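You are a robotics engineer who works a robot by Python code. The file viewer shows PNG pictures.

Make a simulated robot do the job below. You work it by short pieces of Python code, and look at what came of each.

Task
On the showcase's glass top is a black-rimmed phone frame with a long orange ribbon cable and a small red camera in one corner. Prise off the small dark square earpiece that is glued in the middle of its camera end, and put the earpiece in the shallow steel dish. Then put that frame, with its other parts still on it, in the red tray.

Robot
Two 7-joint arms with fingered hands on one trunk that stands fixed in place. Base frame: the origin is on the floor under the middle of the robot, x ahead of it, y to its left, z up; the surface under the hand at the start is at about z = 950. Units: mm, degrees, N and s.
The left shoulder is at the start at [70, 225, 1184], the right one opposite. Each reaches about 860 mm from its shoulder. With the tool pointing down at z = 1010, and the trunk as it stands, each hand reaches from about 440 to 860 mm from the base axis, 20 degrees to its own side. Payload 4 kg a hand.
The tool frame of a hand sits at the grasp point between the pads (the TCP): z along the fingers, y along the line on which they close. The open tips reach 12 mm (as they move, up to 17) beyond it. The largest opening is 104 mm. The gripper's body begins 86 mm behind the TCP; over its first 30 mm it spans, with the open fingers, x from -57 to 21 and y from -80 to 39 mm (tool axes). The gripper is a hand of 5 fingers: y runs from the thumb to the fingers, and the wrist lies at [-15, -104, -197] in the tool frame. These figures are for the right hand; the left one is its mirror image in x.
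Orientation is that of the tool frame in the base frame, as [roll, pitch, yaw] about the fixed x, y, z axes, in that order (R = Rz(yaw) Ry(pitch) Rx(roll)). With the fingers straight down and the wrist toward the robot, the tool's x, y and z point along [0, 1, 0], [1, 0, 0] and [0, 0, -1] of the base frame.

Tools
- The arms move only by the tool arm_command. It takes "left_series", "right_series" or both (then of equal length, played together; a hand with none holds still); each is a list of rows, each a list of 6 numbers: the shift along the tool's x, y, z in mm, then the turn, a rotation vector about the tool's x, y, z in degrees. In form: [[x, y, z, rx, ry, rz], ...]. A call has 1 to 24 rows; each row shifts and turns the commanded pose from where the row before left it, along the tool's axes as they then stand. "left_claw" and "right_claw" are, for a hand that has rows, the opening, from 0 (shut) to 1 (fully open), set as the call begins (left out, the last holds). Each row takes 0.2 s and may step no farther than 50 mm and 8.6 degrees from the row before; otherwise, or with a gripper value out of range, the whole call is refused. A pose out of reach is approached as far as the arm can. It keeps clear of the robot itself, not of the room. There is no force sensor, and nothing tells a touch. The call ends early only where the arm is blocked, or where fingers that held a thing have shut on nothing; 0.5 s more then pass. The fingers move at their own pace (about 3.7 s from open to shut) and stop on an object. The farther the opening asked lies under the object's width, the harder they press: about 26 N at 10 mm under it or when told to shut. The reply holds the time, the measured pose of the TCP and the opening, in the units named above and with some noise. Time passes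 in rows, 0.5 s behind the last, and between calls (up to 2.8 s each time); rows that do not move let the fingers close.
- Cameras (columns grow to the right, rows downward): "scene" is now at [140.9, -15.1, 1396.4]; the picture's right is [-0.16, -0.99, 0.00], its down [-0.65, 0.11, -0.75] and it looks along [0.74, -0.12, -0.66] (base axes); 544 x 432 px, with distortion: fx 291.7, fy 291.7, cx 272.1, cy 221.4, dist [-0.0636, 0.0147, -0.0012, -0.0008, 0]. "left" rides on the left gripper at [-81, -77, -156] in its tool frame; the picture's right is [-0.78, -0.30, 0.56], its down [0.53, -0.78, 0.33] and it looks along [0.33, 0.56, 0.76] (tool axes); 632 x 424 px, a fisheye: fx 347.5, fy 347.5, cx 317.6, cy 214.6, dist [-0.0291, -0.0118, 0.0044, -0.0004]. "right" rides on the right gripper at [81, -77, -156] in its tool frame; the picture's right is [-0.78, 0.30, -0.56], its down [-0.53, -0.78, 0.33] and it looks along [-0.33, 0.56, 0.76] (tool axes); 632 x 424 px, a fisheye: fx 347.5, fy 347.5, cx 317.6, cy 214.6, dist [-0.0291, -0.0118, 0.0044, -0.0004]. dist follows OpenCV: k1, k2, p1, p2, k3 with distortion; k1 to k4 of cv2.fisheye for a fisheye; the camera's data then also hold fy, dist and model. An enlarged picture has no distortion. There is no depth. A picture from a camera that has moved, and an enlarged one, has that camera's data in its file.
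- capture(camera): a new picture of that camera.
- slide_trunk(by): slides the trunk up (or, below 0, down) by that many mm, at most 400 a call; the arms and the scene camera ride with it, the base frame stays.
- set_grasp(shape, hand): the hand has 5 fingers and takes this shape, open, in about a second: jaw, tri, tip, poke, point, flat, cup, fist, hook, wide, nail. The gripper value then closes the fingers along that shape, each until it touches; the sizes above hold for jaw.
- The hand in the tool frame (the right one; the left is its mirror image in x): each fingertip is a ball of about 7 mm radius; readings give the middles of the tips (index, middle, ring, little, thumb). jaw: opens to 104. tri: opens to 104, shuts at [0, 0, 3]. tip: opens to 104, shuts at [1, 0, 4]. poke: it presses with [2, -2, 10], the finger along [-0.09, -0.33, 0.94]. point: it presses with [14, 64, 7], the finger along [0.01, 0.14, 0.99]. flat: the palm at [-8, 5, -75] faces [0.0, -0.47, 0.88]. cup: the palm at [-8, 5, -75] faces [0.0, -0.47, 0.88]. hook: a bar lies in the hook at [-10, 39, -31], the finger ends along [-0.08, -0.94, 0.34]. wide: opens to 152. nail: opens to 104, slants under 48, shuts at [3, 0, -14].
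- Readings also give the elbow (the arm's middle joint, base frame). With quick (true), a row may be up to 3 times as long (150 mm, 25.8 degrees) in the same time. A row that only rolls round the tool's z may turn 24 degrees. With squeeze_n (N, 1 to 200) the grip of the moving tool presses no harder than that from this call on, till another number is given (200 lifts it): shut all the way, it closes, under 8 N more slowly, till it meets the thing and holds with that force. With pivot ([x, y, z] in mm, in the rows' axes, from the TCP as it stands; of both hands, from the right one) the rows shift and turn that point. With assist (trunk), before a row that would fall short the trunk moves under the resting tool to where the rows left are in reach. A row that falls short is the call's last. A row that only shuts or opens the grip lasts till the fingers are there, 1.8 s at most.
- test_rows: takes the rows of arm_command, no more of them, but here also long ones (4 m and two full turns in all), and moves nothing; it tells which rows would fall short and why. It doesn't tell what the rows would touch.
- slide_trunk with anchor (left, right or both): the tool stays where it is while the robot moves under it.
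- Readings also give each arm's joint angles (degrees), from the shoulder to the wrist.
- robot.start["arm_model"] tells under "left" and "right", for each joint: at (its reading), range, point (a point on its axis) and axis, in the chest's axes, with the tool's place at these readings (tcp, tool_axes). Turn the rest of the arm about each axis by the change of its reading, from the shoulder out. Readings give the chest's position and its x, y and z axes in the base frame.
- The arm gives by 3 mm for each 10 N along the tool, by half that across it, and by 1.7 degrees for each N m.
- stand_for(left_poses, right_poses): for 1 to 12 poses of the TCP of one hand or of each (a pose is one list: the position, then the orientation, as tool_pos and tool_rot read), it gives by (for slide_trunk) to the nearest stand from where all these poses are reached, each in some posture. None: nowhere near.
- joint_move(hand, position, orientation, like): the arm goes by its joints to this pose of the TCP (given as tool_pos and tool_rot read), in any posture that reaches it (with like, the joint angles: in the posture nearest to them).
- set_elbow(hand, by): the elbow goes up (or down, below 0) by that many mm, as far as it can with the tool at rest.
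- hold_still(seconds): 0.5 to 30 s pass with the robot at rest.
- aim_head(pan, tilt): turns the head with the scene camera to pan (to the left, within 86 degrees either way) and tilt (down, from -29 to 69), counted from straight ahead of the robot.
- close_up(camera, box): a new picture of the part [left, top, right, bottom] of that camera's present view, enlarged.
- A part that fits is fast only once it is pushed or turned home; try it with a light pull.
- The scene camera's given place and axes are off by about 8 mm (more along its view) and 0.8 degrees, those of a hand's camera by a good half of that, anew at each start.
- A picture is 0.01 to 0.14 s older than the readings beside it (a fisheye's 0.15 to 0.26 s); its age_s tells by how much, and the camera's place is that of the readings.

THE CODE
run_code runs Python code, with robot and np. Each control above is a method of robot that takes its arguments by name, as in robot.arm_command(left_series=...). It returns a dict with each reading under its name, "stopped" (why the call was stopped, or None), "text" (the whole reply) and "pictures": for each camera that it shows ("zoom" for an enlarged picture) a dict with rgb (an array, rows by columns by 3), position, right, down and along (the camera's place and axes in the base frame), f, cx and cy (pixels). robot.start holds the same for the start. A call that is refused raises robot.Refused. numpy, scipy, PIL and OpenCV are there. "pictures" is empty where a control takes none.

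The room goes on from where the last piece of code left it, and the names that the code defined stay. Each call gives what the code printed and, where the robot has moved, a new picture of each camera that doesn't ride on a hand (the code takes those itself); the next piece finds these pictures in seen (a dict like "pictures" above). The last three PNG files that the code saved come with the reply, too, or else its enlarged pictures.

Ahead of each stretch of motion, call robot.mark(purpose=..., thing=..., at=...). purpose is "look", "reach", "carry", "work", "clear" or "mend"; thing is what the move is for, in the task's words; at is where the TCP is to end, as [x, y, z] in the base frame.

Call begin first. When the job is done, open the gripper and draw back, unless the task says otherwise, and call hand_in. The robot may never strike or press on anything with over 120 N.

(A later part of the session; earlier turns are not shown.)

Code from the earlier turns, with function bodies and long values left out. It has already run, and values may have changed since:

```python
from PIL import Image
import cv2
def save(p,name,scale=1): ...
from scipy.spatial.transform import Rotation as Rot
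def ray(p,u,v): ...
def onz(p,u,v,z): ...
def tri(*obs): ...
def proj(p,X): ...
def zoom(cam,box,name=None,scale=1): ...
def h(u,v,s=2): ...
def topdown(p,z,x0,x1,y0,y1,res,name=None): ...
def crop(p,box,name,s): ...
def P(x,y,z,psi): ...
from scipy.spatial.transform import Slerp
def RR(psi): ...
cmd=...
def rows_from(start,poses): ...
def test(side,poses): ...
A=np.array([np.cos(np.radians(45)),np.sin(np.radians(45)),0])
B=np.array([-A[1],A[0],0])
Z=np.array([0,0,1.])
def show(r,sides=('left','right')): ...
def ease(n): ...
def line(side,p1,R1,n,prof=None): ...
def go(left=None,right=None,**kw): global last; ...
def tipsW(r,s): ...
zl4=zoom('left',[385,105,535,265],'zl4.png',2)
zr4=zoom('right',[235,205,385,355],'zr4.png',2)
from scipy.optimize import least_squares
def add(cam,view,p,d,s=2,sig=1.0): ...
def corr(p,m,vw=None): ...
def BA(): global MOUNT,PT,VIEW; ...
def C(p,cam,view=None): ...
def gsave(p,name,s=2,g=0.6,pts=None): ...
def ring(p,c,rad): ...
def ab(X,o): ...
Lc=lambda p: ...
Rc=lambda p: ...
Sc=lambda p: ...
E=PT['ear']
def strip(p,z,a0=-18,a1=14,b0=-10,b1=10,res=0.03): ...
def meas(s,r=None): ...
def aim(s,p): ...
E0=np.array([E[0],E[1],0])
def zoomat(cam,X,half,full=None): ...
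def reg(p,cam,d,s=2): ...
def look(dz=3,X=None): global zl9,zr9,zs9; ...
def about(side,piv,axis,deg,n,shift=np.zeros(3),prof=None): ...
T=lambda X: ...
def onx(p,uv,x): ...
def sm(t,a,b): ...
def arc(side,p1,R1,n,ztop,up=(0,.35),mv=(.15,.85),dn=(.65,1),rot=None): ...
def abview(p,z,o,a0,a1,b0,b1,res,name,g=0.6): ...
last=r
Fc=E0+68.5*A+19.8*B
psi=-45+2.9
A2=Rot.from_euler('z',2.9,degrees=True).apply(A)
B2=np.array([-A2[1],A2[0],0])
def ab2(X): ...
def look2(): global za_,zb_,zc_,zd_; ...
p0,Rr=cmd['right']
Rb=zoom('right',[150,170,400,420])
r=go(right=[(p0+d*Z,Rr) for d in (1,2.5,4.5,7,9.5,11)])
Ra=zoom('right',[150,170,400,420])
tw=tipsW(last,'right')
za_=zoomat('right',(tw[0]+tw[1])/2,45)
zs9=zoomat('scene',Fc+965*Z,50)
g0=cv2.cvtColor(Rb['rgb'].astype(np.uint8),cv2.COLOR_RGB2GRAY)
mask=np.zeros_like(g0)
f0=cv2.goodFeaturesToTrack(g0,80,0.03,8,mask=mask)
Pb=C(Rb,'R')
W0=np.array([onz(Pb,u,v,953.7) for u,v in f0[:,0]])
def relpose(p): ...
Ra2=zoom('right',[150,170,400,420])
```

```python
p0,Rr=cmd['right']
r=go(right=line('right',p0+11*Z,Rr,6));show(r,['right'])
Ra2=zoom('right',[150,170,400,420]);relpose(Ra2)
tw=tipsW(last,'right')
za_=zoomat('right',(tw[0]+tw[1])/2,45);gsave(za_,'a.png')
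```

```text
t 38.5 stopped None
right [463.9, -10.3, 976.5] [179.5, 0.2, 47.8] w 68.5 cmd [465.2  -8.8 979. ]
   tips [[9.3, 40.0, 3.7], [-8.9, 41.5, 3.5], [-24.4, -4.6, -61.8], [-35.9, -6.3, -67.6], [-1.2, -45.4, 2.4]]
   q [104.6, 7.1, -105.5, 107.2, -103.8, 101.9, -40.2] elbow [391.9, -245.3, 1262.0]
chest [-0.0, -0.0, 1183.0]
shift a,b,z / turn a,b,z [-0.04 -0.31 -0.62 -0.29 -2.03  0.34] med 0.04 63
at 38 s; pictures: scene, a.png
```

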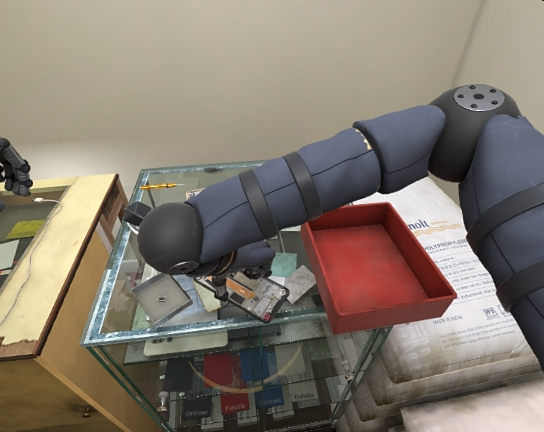

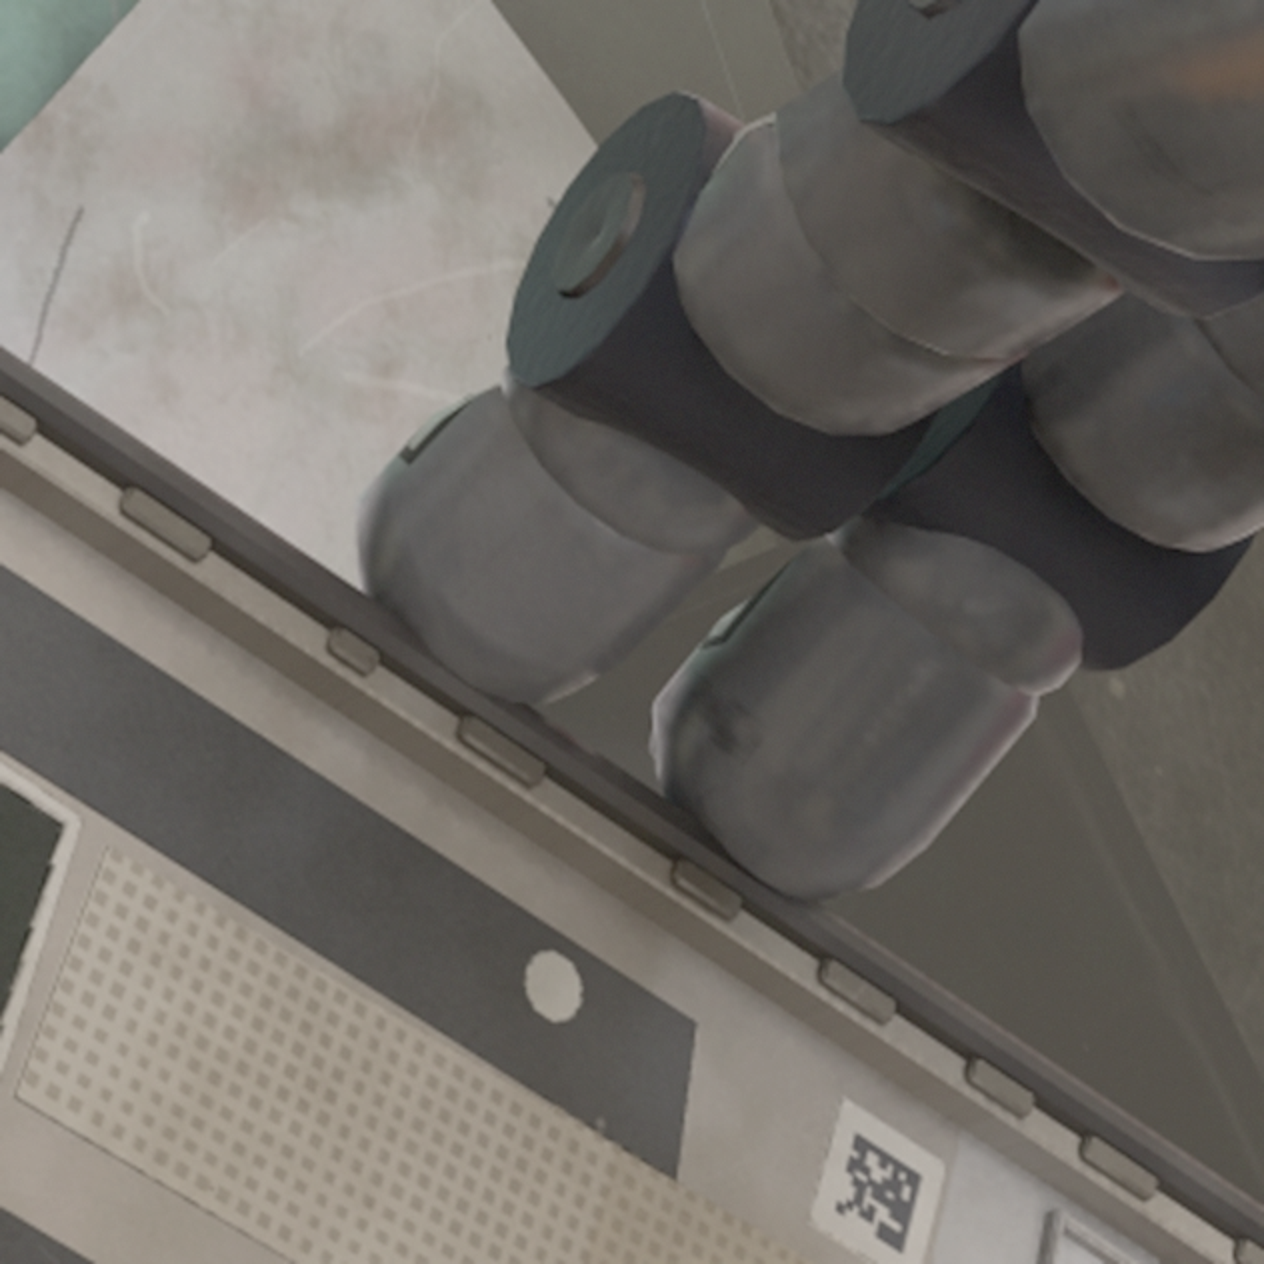

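```python
pt_=np.array([488,-238,965.0])
Rt=Rot.from_euler('z',-30,degrees=True)*cmd['right'][1]
rp=arc('right',pt_,Rt,24,1046,up=(0,.3),mv=(.12,.74),dn=(.62,1))
for p_,R_ in rp[3::2]:
    cs=p_+R_.apply([[sx*81,sy*38-2,11] for sx in(-1,1) for sy in(-1,1)]);print(p_,cs.min(0),cs.max(0))
tr=robot.test_rows(right_series=rows_from(cmd['right'],rp));print(tr['text'])
if 'every row is in reach' in tr['text']:
    robot.mark(purpose='carry',thing='phone frame',at=pt_.tolist())
    r=go(right=rp);show(r,['right'])
    Ra2=zoom('right',[150,170,400,420]);relpose(Ra2)
    Rn=robot.capture(camera='right')['pictures']['right'];save(Rn,'b.png',1.5)
    zs9=zoom('scene',[285,185,470,345]);gsave(zs9,'c.png',g=.8)
```

```text
[ 465.6  -12.  1018.3] [ 381.4  -96.1 1007.1] [ 546.9   74.7 1007.5]
[ 467.6  -32.8 1041.5] [ 382.  -115.5 1030.3] [ 550.5   52.6 1030.7]
[ 471.3  -69.5 1046. ] [ 383.5 -149.2 1034.8] [ 556.5   13.1 1035.2]
[ 475.9 -115.7 1046. ] [ 386.3 -190.8 1034.8] [ 563.2  -37.3 1035.2]
[ 480.6 -163.2 1046. ] [ 390.3 -232.8 1034.8] [ 569.1  -90.2 1035.2]
[ 484.6 -203.8 1046. ] [ 394.5 -267.9 1034.8] [ 573.2 -136.  1035.2]
[ 487.2 -230.2 1043. ] [ 397.6 -290.6 1031.8] [ 575.5 -166.1 1032.2]
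[ 488.  -238.  1024.8] [ 398.6 -297.2 1013.6] [ 576.2 -175.1 1014. ]
[ 488.  -238.   997.7] [ 398.6 -297.2  986.5] [ 576.2 -175.1  986.9]
[ 488.  -238.   974.2] [ 398.6 -297.2  963. ] [ 576.2 -175.1  963.4]
[ 488. -238.  965.] [ 398.6 -297.2  953.8] [ 576.2 -175.1  954.2]
every row is in reach
right fingertips at the last pose, as now bent (base frame): [[508.0, -274.0, 961.0], [492.0, -281.0, 961.0], [462.0, -241.0, 1026.0], [451.0, -244.0, 1032.0], [473.0, -196.0, 961.0]]
time_s: 39.3
left_tool_pos: [568.3, 341.3, 1119.3]
left_tool_rot: [180.0, 0.0, 65.1]
left_gripper_width: 27.1
left_shape: jaw
left_fingertips: [[-6.8, 19.8, 4.8], [10.9, 19.5, 4.1], [27.1, 20.2, 0.4], [42.7, 22.4, -12.5], [0.1, -20.3, 4.3]]
left_joint angles: [78.1, 62.5, -49.5, 94.3, 83.9, -83.2, 3.3]
left_elbow: [234.6, 513.5, 1162.4]
right_tool_pos: [464.7, -9.3, 988.0]
right_tool_rot: [179.5, 0.1, 47.8]
right_gripper_width: 54.8
right_shape: tri
right_fingertips: [[8.9, 32.2, 4.7], [-9.7, 33.3, 3.6], [-26.1, -7.6, -55.7], [-36.4, -9.2, -62.2], [-0.4, -36.6, 3.0]]
right_joint angles: [105.5, 7.4, -104.7, 107.3, -103.0, 102.5, -40.8]
right_elbow: [390.1, -248.0, 1268.5]
right joints allow a turn about the tool's z of: [250.0, -110.0]
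trunk travel left (down, up): [-679.0, 261.0]
chest position: [-0.2, -0.1, 1183.0]
chest axes: [[1.0, 0.0, -0.0001], [0.0, 1.0, -0.0001], [0.0001, 0.0001, 1.0]]
head pan, tilt: [-9.4, 41.4]
stopped in row 2 (right hand): the held thing left the tool; the commanded pose is now the measured one
t 39.3 stopped stopped in row 2 (right hand): the held thing left the tool; the commanded pose is now the measured one
right [464.7, -9.3, 988.0] [179.5, 0.1, 47.8] w 54.8 cmd [ 488. -238.  965.]
   tips [[8.9, 32.2, 4.7], [-9.7, 33.3, 3.6], [-26.1, -7.6, -55.7], [-36.4, -9.2, -62.2], [-0.4, -36.6, 3.0]]
   q [105.5, 7.4, -104.7, 107.3, -103.0, 102.5, -40.8] elbow [390.1, -248.0, 1268.5]
chest [-0.2, -0.1, 1183.0]
shift a,b,z / turn a,b,z [  0.62   3.58 -26.28  -0.05  -0.27  -1.03] med 0.32 63
at 40 s; pictures: scene, b.png, c.png
```

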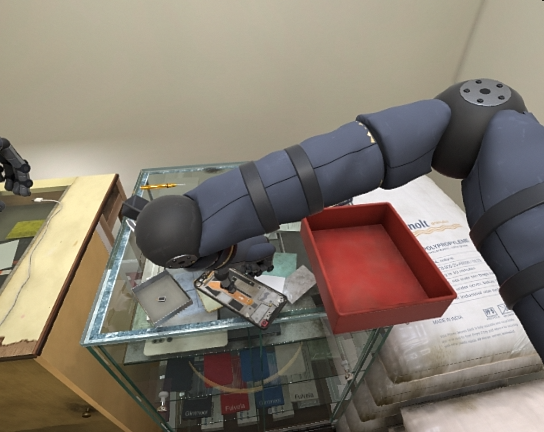

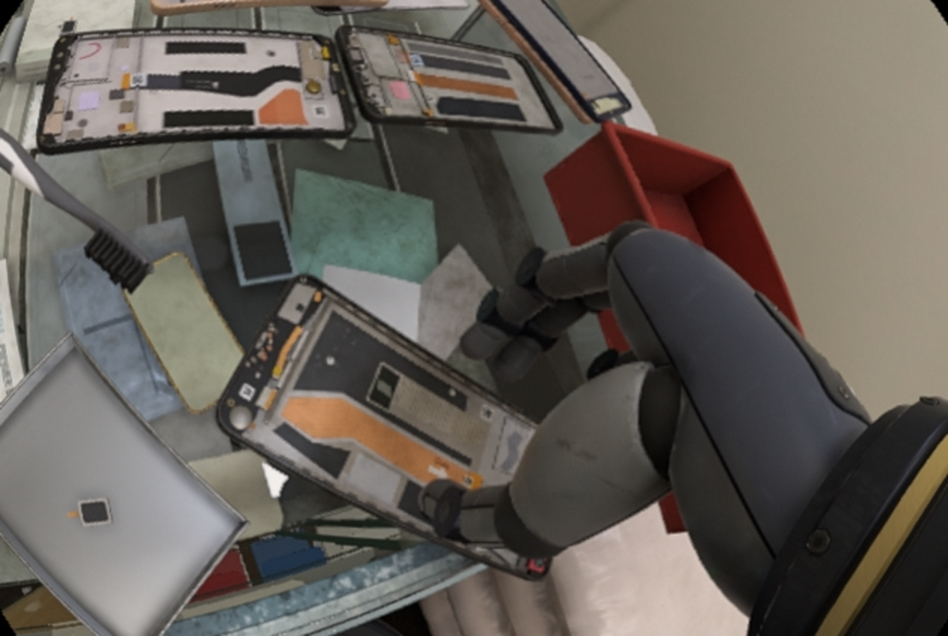

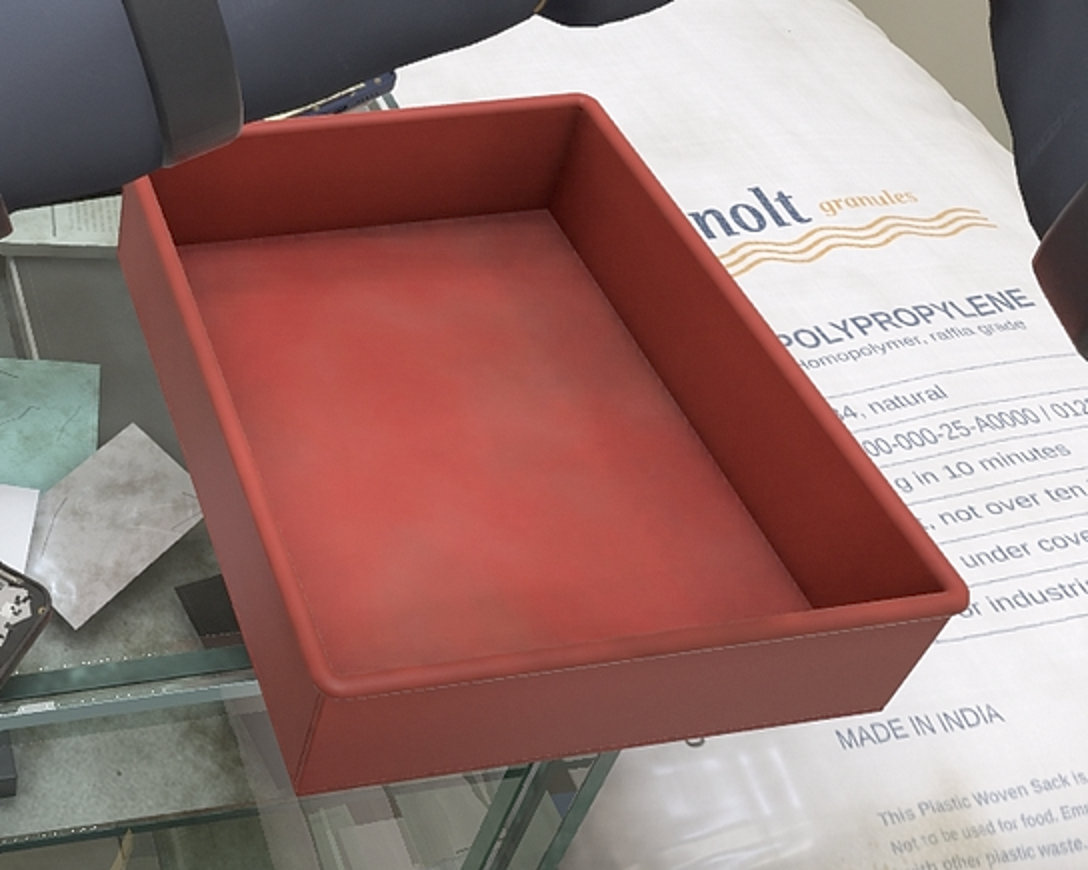

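```python
cmd['right']=meas('right')
Rn=robot.capture(camera='right')['pictures']['right']
print('TCP now',Rn['position']-cmd['right'][1].apply([81,-78.1,-155.7]))
zr11=zoomat('right',Fc+955*Z+10*B,160,Rn)
abview(C(zr11,'R'),956,E,-20,170,-40,80,1/6,'a.png')
zf2=zoom('scene',[190,245,300,335]);abview(C(zf2,'S'),956,E,-20,170,-40,80,1/6,'c.png')
zr12=zoom('right',[100,300,400,424])
i1=topdown(C(zr12,'R'),950,380,425,-100,100,0.17);i2=topdown(C(zf2,'S'),950,380,425,-100,100,0.17);i3=topdown(Lc(zl4),950,380,425,-100,100,0.17);i4=topdown(Rc(zr4),950,380,425,-100,100,0.17)
Image.fromarray(np.vstack([i1,i2,i3,i4])).save('b.png')
```

```text
TCP now [464.2  -9.3 986.9]
at 41 s; pictures: a.png, c.png, b.png
```

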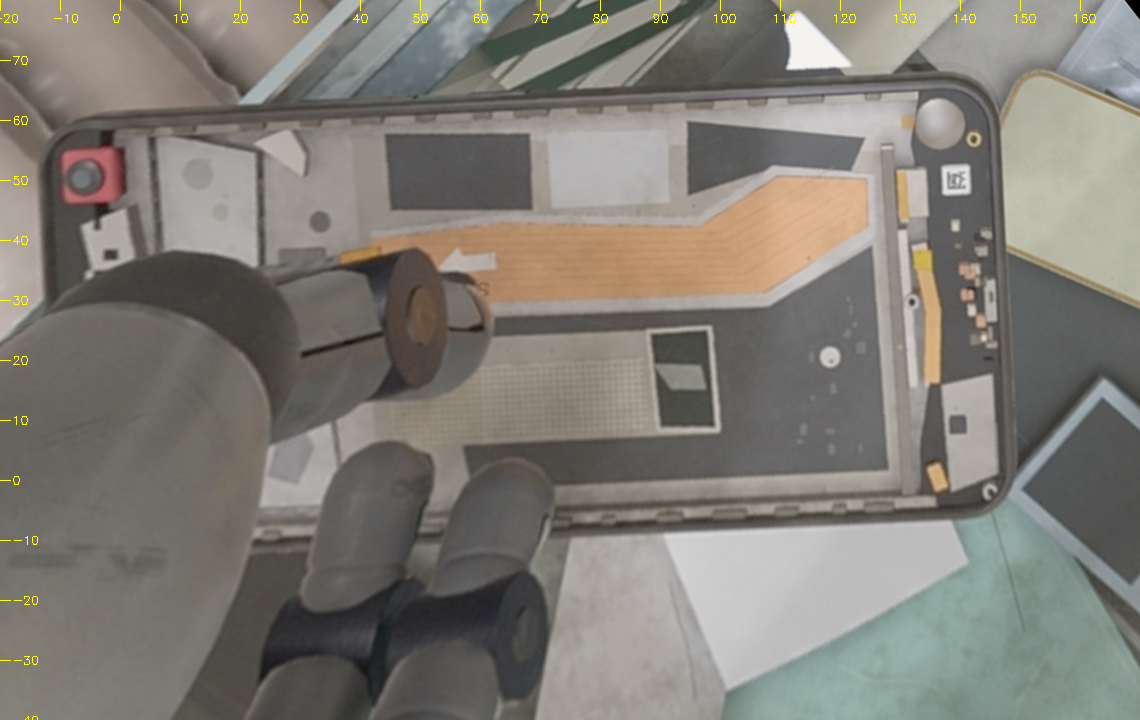

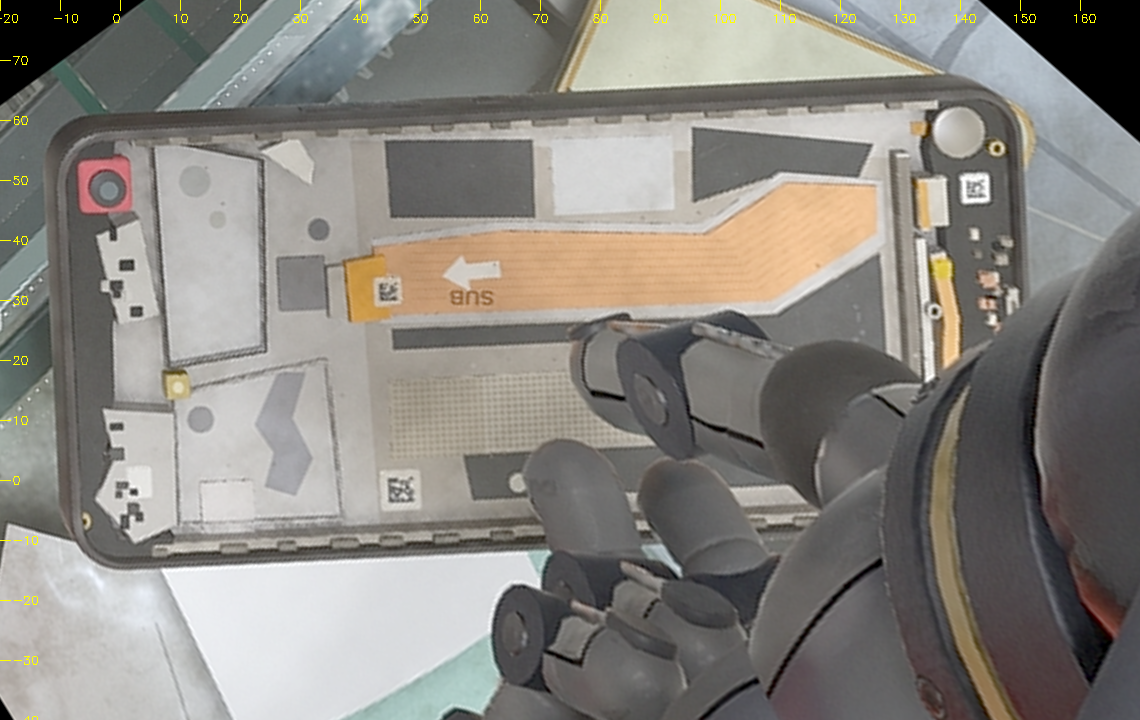

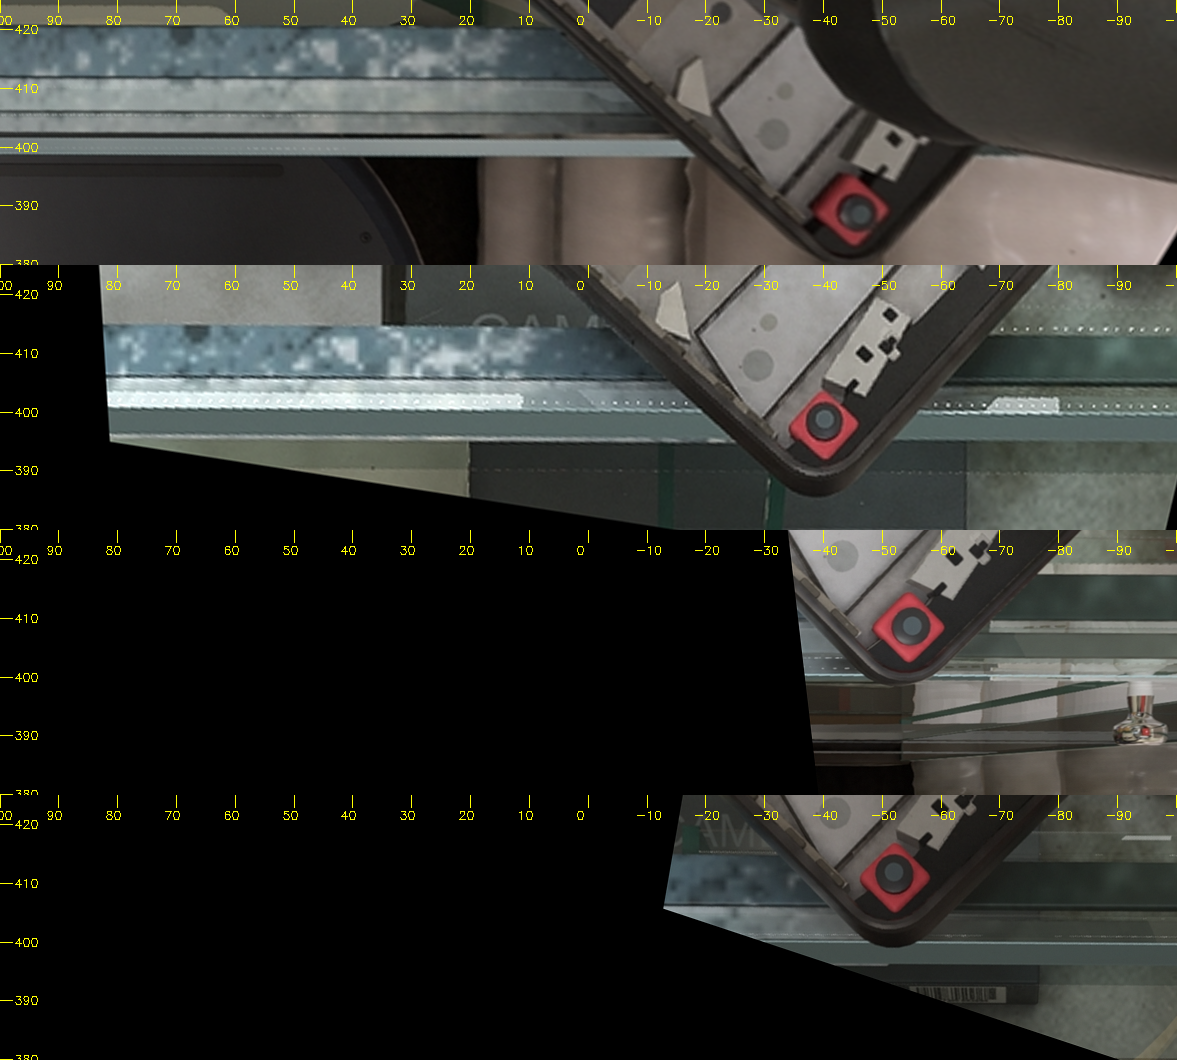

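```python
Fc=E0+69*A+27*B;print(Fc)
Rg=RR(psi)*Rot.from_euler('x',-0.2,degrees=True)
R90=RR(-90)*Rot.from_euler('x',-0.2,degrees=True)
r=test('right',[(Fc+959*Z,Rg),((418,-35,959),R90),((382,-35,962),R90),((382,-35,956),R90),((382,-35,1046),R90),((450,-238,1046),R90),((450,-238,963),R90),((450,-238,1100),R90)])
```

```text
[460.6  -4.7   0. ]
right every row is in reach
right fingertips at the last pose, as now bent (base frame): [[459.0, -246.0, 1096.0], [441.0, -243.0, 1096.0], [425.0, -231.0, 1155.0], [413.0, -229.0, 1162.0], [450.0, -226.0, 1097.0]]
at 41 s; pictures: scene
```

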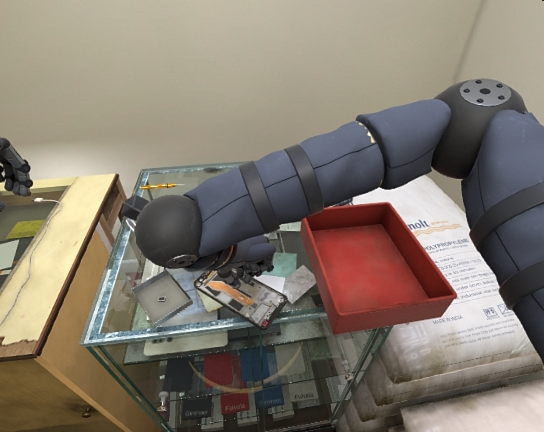

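```python
robot.mark(purpose='mend',thing='phone frame',at=(Fc+961*Z).round(1).tolist())
r=go(right=line('right',Fc+970*Z,Rg,14),right_claw=0.8,squeeze_n=12);show(r,['right'])
tw=[ab2(t) for t in tipsW(last,'right')[[0,1,4]]];print(tw)
if tw[0][1]<-46 and tw[1][1]<-46 and tw[2][1]>47:
    r=go(right=line('right',aim('right',Fc+960*Z),Rg,4));show(r,['right'])
    print([ab2(t) for t in tipsW(last,'right')[[0,1,4]]])
    r=go(right=[cmd['right']],right_claw=0,squeeze_n=4);show(r,['right'])
    print([ab2(t) for t in tipsW(last,'right')[[0,1,4]]])
    Ra2=zoom('right',[150,170,400,420]);relpose(Ra2);save(Ra2,'a.png',2)
```

```text
t 45.0 stopped None
right [460.3, -5.5, 969.8] [179.4, 0.1, 47.8] w 85.7 cmd [460.6  -4.7 970. ]
   tips [[7.7, 48.8, 4.3], [-8.7, 49.7, 4.1], [-24.7, -6.5, -55.0], [-37.1, -8.6, -62.1], [-0.2, -50.5, 2.7]]
   q [103.7, 6.1, -106.1, 107.2, -104.3, 101.8, -38.9] elbow [391.8, -241.8, 1255.6]
chest [-0.2, -0.0, 1183.0]
[array([  6.8, -49.2, 966. ]), array([ -9.6, -50. , 966.2]), array([ -1. ,  50.2, 966.6])]
t 46.3 stopped None
right [461.5, -3.7, 961.3] [179.3, 0.3, 47.8] w 85.4 cmd [461.   -3.9 960.2]
   tips [[7.5, 47.4, 4.0], [-8.6, 48.5, 3.7], [-25.0, -6.8, -56.6], [-37.2, -8.0, -61.2], [0.1, -49.7, 3.0]]
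   q [102.9, 5.6, -106.9, 106.6, -105.2, 101.4, -38.6] elbow [390.0, -237.9, 1249.3]
chest [-0.4, 0.1, 1183.0]
[array([  8.7, -47.4, 957.8]), array([ -7.4, -48.5, 958.2]), array([  1.5,  49.7, 957.7])]
t 47.0 stopped None
right [461.5, -3.2, 961.7] [179.7, 0.0, 47.9] w 77.4 cmd [461.   -3.9 960.2]
   tips [[7.8, 43.4, 3.6], [-9.7, 44.3, 3.9], [-23.1, -6.3, -61.5], [-36.1, -7.5, -67.9], [-0.2, -44.4, 4.8]]
   q [102.9, 5.8, -106.7, 106.6, -105.1, 101.0, -38.8] elbow [391.7, -239.0, 1251.9]
chest [-1.6, -0.7, 1185.0]
[array([  9.5, -43.1, 958.3]), array([ -8., -44., 958.]), array([  1.5,  44.7, 956.7])]
shift a,b,z / turn a,b,z [-1.94 -2.45 -0.7  -0.25 -0.11 -1.22] med 0.11 63
at 47 s; pictures: scene, a.png
```

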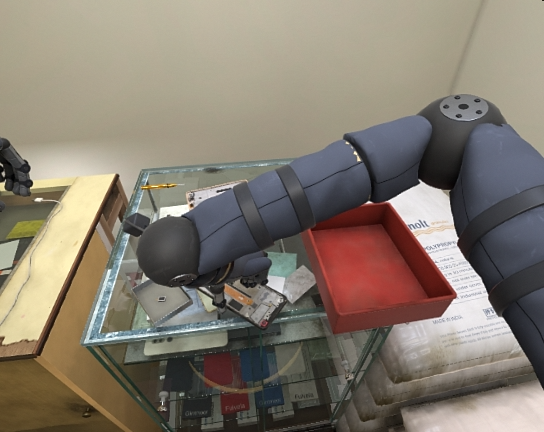

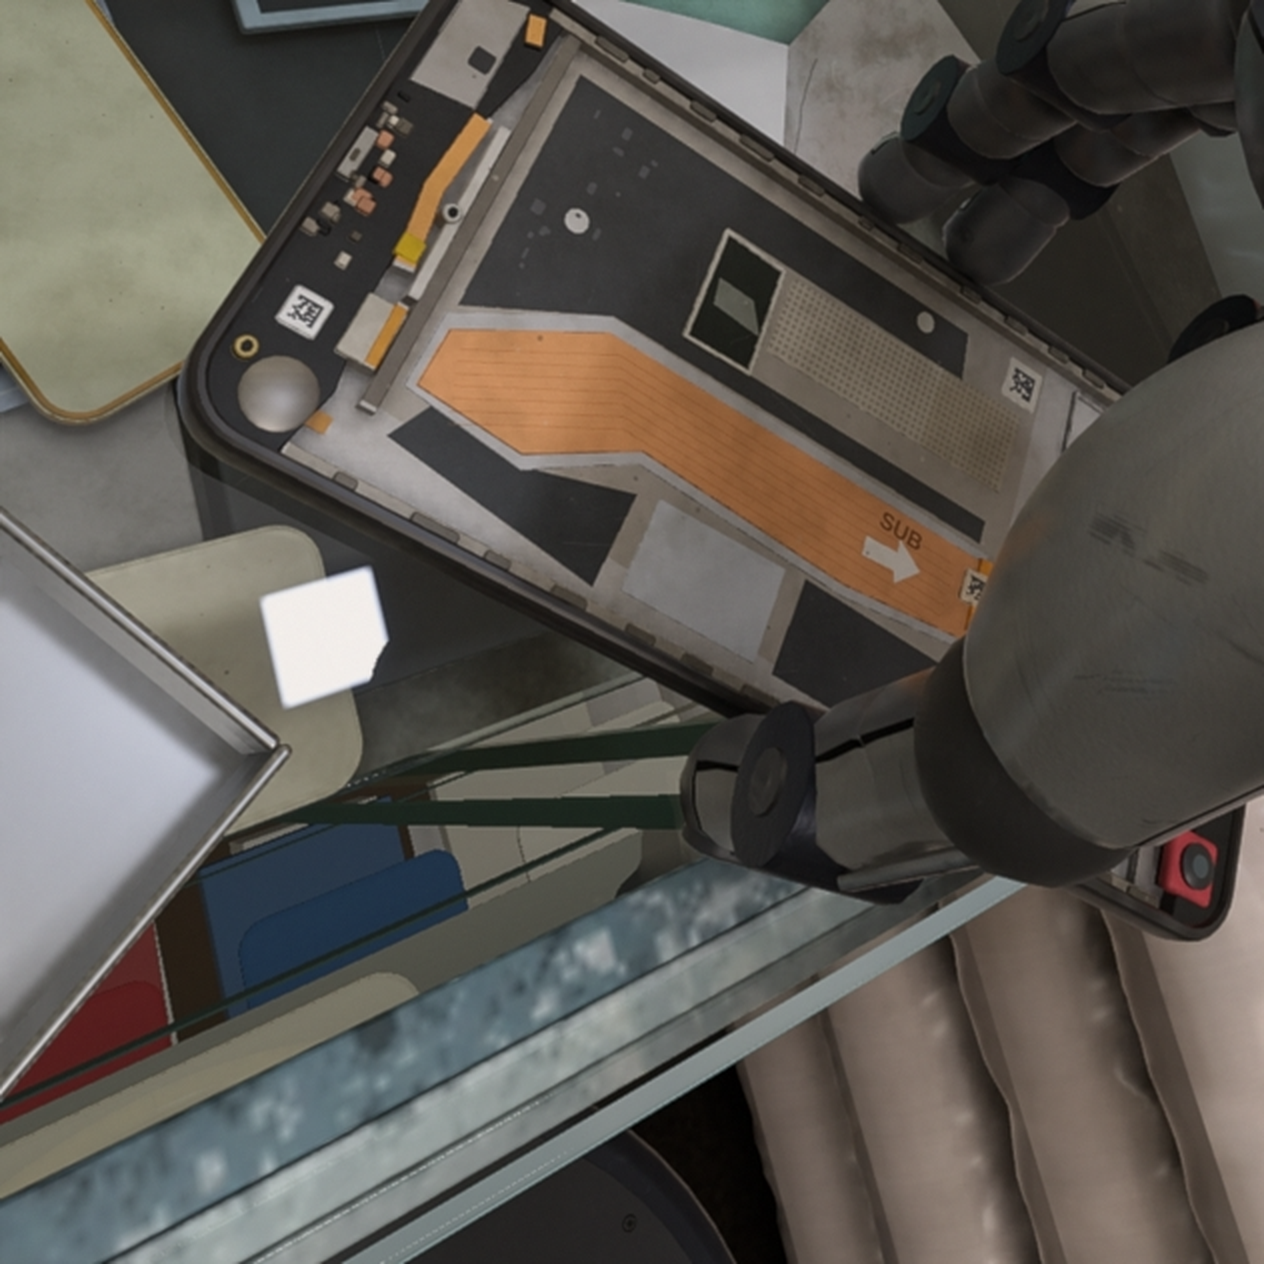

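```python
p0,R0_=cmd['right'];p1=np.array([420.5,-35,959.0]);sl=Slerp([0,1],Rot.concatenate([R0_,R90]))
path=[]
for t in np.arange(1,16)/15:
    p=p0+(p1-p0)*np.array([sm(t,.15,1),sm(t,.1,.95),sm(t,0,.15)]);path.append((p,sl(float(sm(t,.1,.95)))))
robot.mark(purpose='mend',thing='phone frame',at=p1.tolist())
r=go(right=path);show(r,['right']);print(tipsW(last,'right')[[0,1,4]])
Ra2=zoom('right',[150,170,400,420]);relpose(Ra2)
Xc=np.array([419,-35,955.])
zr11=zoomat('right',Xc,160);zf2=zoomat('scene',Xc,65)
i1=topdown(C(zr11,'R'),954,320,520,-110,40,0.25);i2=topdown(C(zf2,'S'),954,320,520,-110,40,0.25)
Image.fromarray((255*(np.hstack([i1,i2])/255.)**.7).astype(np.uint8)).save('a.png')
```

```text
t 50.2 stopped None
right [421.1, -35.1, 962.6] [179.7, -0.2, -0.1] w 70.0 cmd [420.5 -35.  959. ]
   tips [[8.9, 42.3, 4.0], [-8.0, 42.2, 2.8], [-25.7, -6.4, -62.4], [-36.6, -6.2, -67.6], [0.0, -44.1, 2.9]]
   q [107.2, 1.9, -112.3, 98.8, -74.8, 104.1, 0.5] elbow [388.0, -217.2, 1275.1]
chest [-1.2, -0.6, 1185.5]
[[429.9 -77.4 958.9]
 [413.  -77.3 960. ]
 [421.2   9.  959.5]]
shift a,b,z / turn a,b,z [-1.26 -1.74 -0.07 -0.23  0.02 -1.59] med 0.18 59
at 50 s; pictures: scene, a.png
```

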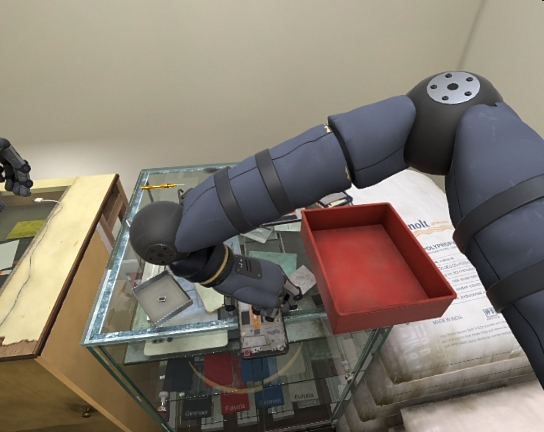

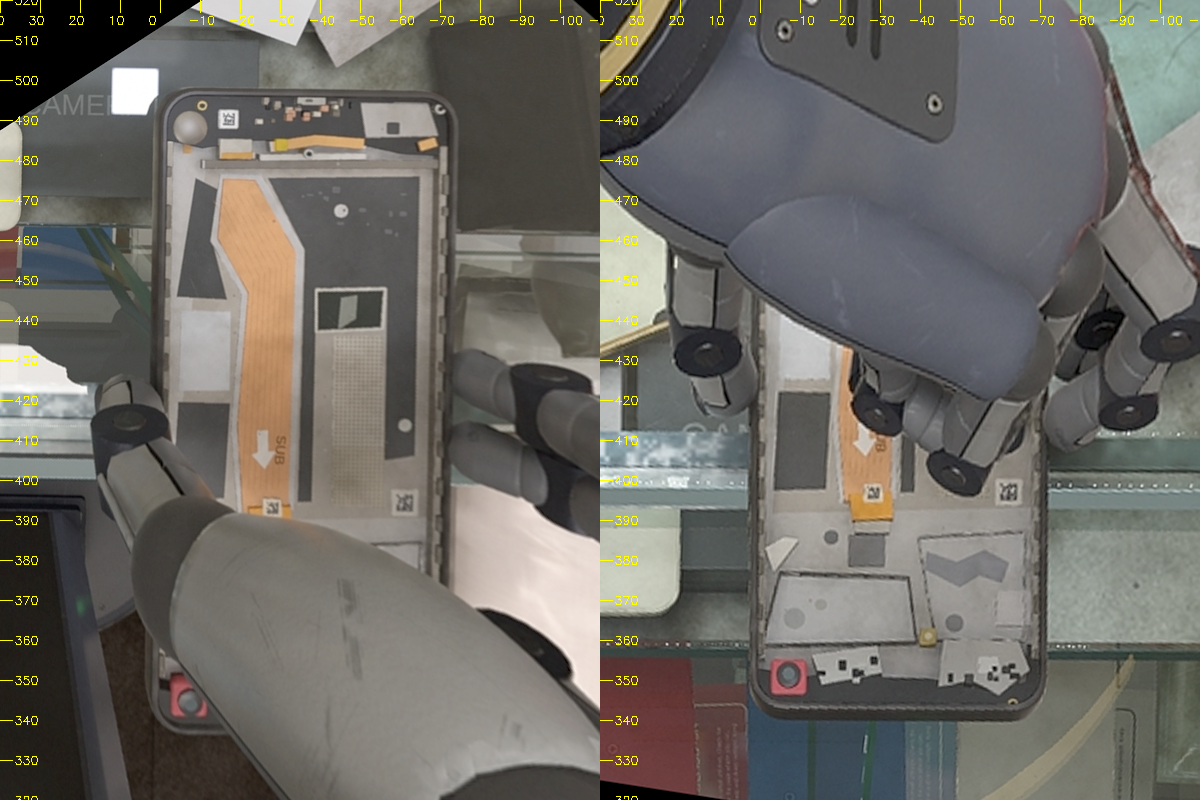

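```python
R91=RR(-90.8)*Rot.from_euler('x',-0.3,degrees=True)
robot.mark(purpose='mend',thing='phone frame',at=[382,-34.5,957])
r=go(right=[cmd['right']],right_claw=0.82,squeeze_n=12);show(r,['right'])
tp=np.array(r['right_fingertips']);print(tp)
if min(tp[0,1],tp[1,1])>46 and tp[4,1]<-47:
    sl=Slerp([0,1],Rot.concatenate([cmd['right'][1],R91]))
    pts=[(420,-35,962.5),(416,-35,965),(406,-34.9,965.5),(394,-34.8,965.5),(385,-34.7,964.5),(382,-34.6,961.5),(381.5,-34.6,958),(381.5,-34.6,956)]
    r=go(right=[(np.array(p,float),sl((i+1)/8)) for i,p in enumerate(pts)]);show(r,['right']);print(tipsW(last,'right')[[0,1,4]])
Ra3=zoom('right',[150,170,400,420]);save(Ra3,'a.png',2)
zs9=zoomat('scene',np.array([385,-35,955.]),45);gsave(zs9,'c.png')
```

```text
t 51.7 stopped None
right [419.5, -36.0, 960.3] [179.3, 0.0, -0.2] w 85.5 cmd [420.5 -35.  959. ]
   tips [[7.8, 47.6, 3.9], [-9.6, 50.1, 2.9], [-24.4, -6.7, -57.2], [-36.3, -8.0, -62.7], [0.1, -49.8, 2.7]]
   q [107.2, 1.8, -112.3, 98.7, -74.6, 104.3, 0.5] elbow [388.0, -217.2, 1275.1]
chest [-1.5, -0.7, 1185.5]
[[  7.8  47.6   3.9]
 [ -9.6  50.1   2.9]
 [-24.4  -6.7 -57.2]
 [-36.3  -8.  -62.7]
 [  0.1 -49.8   2.7]]
t 53.8 stopped None
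right [382.4, -34.9, 956.2] [179.8, -0.1, -0.6] w 85.1 cmd [381.5 -34.6 956. ]
   tips [[8.0, 50.3, 3.5], [-9.0, 50.6, 4.6], [-24.8, -7.7, -56.8], [-37.1, -7.8, -62.1], [0.1, -49.8, 2.7]]
   q [107.0, 1.5, -111.3, 105.4, -72.6, 102.9, 8.2] elbow [385.8, -214.6, 1271.0]
chest [0.7, 0.4, 1184.7]
[[389.9 -85.3 952.9]
 [372.9 -85.4 951.8]
 [383.   14.9 953.3]]
at 54 s; pictures: scene, a.png, c.png
```

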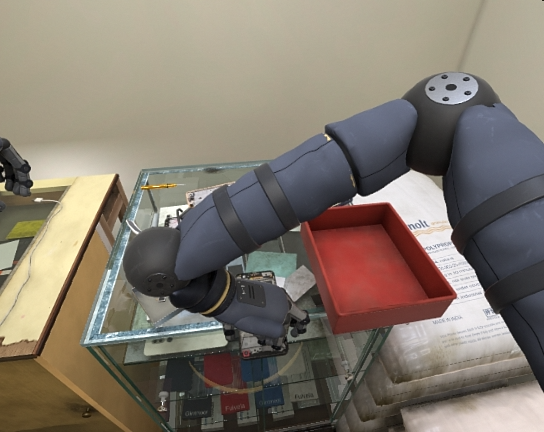

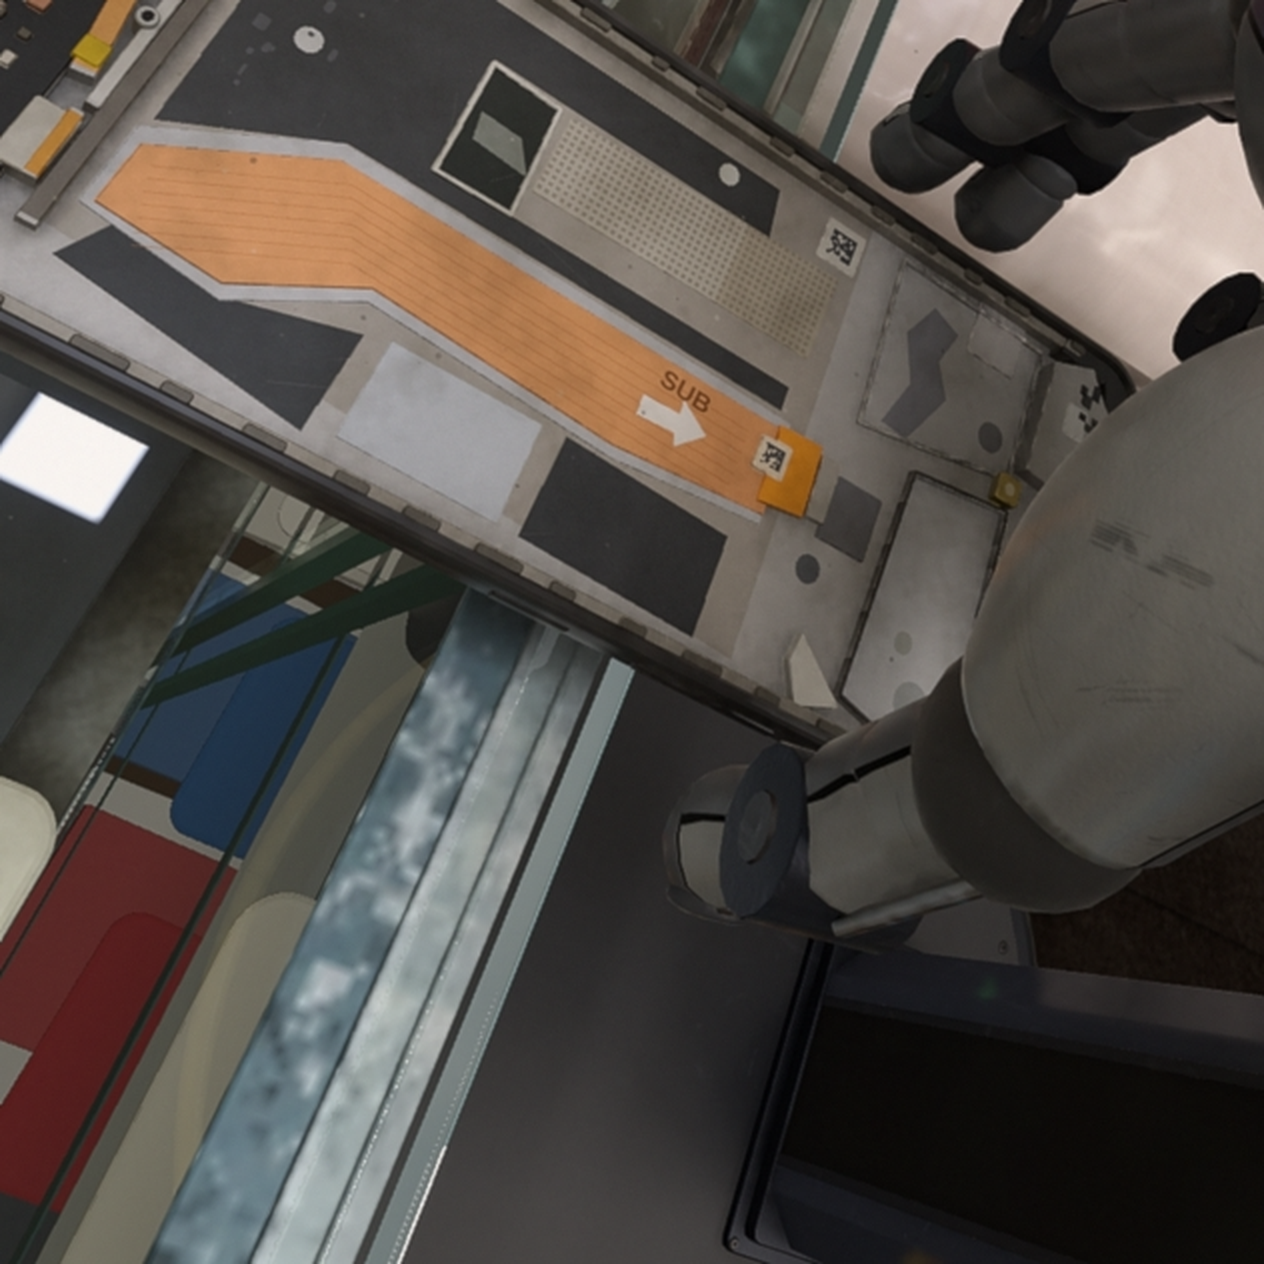

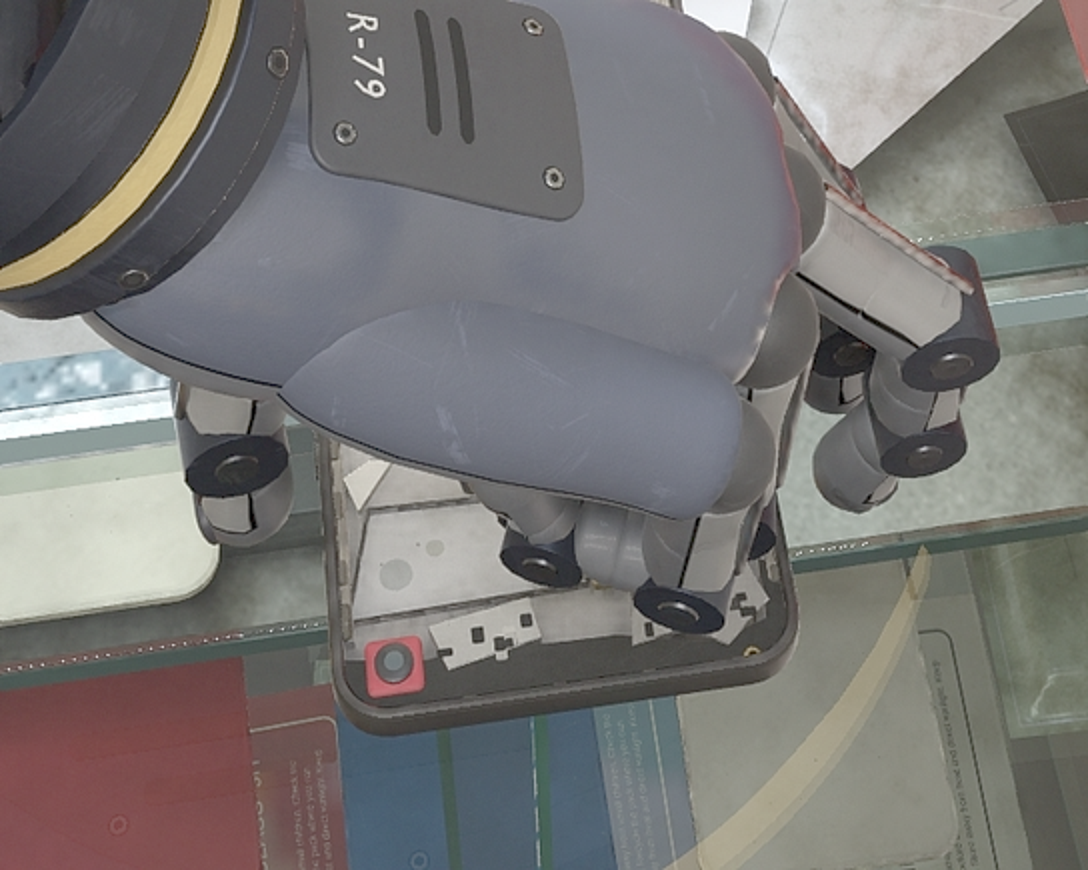

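```python
c_ref=np.array([465.8,-9.1,953.7]);Bs=np.stack([A2,B2,Z],1)
def relpose(p,x0=np.zeros(6)):
    g=cv2.cvtColor(p['rgb'].astype(np.uint8),cv2.COLOR_RGB2GRAY)
    mdl=lambda x:proj(Pb,Rot.from_rotvec(Bs@x[3:],degrees=True).apply(W0-c_ref)+c_ref+Bs@x[:3])
    x=np.array(x0,float)
    for it in range(3):
        uv=mdl(x);H,_=cv2.findHomography(f0[:,0],uv.astype(np.float32))
        gw=cv2.warpPerspective(g,H,g0.shape[::-1],flags=cv2.WARP_INVERSE_MAP|cv2.INTER_CUBIC)
        m=(mask>0)&(gw>0);gw=np.clip(gw*(g0[m].mean()/gw[m].mean()),0,255).astype(np.uint8)
        f1,s,_=cv2.calcOpticalFlowPyrLK(g0,gw,f0,None,winSize=(17,17),maxLevel=2)
        ok=(s[:,0]>0)&(uv.min(1)>10)&(uv.max(1)<620);f1=cv2.perspectiveTransform(f1,H)[:,0]
        so=least_squares(lambda x:(mdl(x)-f1)[ok].ravel(),x,loss='soft_l1',f_scale=.3);x=so.x
    with np.printoptions(precision=2): print('shift a,b,z / turn a,b,z',x,'med',np.median(abs(so.fun)).round(2),ok.sum())
    return x
xr=relpose(Ra3,[36,-2,4.5,0,0,-1])
```

```text
shift a,b,z / turn a,b,z [36.97 -1.11  5.39 -0.09  0.02 -0.99] med 0.28 56
at 54 s; pictures: none, as the robot has not moved
```

```python
p0,Rr=cmd['right']
r=go(right=[(p0+0.7*Z,Rr)]*3,right_claw=0,squeeze_n=16);show(r,['right']);print(tipsW(last,'right')[[0,1,4]])
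Ra3=zoom('right',[150,170,400,420]);save(Ra3,'a.png',2);xr=relpose(Ra3,xr)
zs9=zoomat('scene',np.array([385,-35,955.]),45);gsave(zs9,'c.png')
```

```text
t 55.5 stopped None
right [382.7, -34.4, 956.6] [179.8, -0.1, -0.6] w 67.7 cmd [381.5 -34.6 956.7]
   tips [[8.5, 41.7, 3.2], [-8.6, 43.7, 3.7], [-24.3, -6.6, -61.8], [-36.0, -7.4, -68.0], [0.2, -41.3, 2.7]]
   q [107.1, 1.5, -111.2, 105.3, -72.6, 103.0, 8.2] elbow [389.8, -213.5, 1275.1]
chest [0.7, 0.5, 1184.7]
[[390.8 -76.2 953.6]
 [373.6 -78.  953. ]
 [383.3   6.9 953.8]]
shift a,b,z / turn a,b,z [36.91 -2.83  5.6  -0.18  0.06 -0.58] med 0.31 56
at 56 s; pictures: scene, a.png, c.png
```

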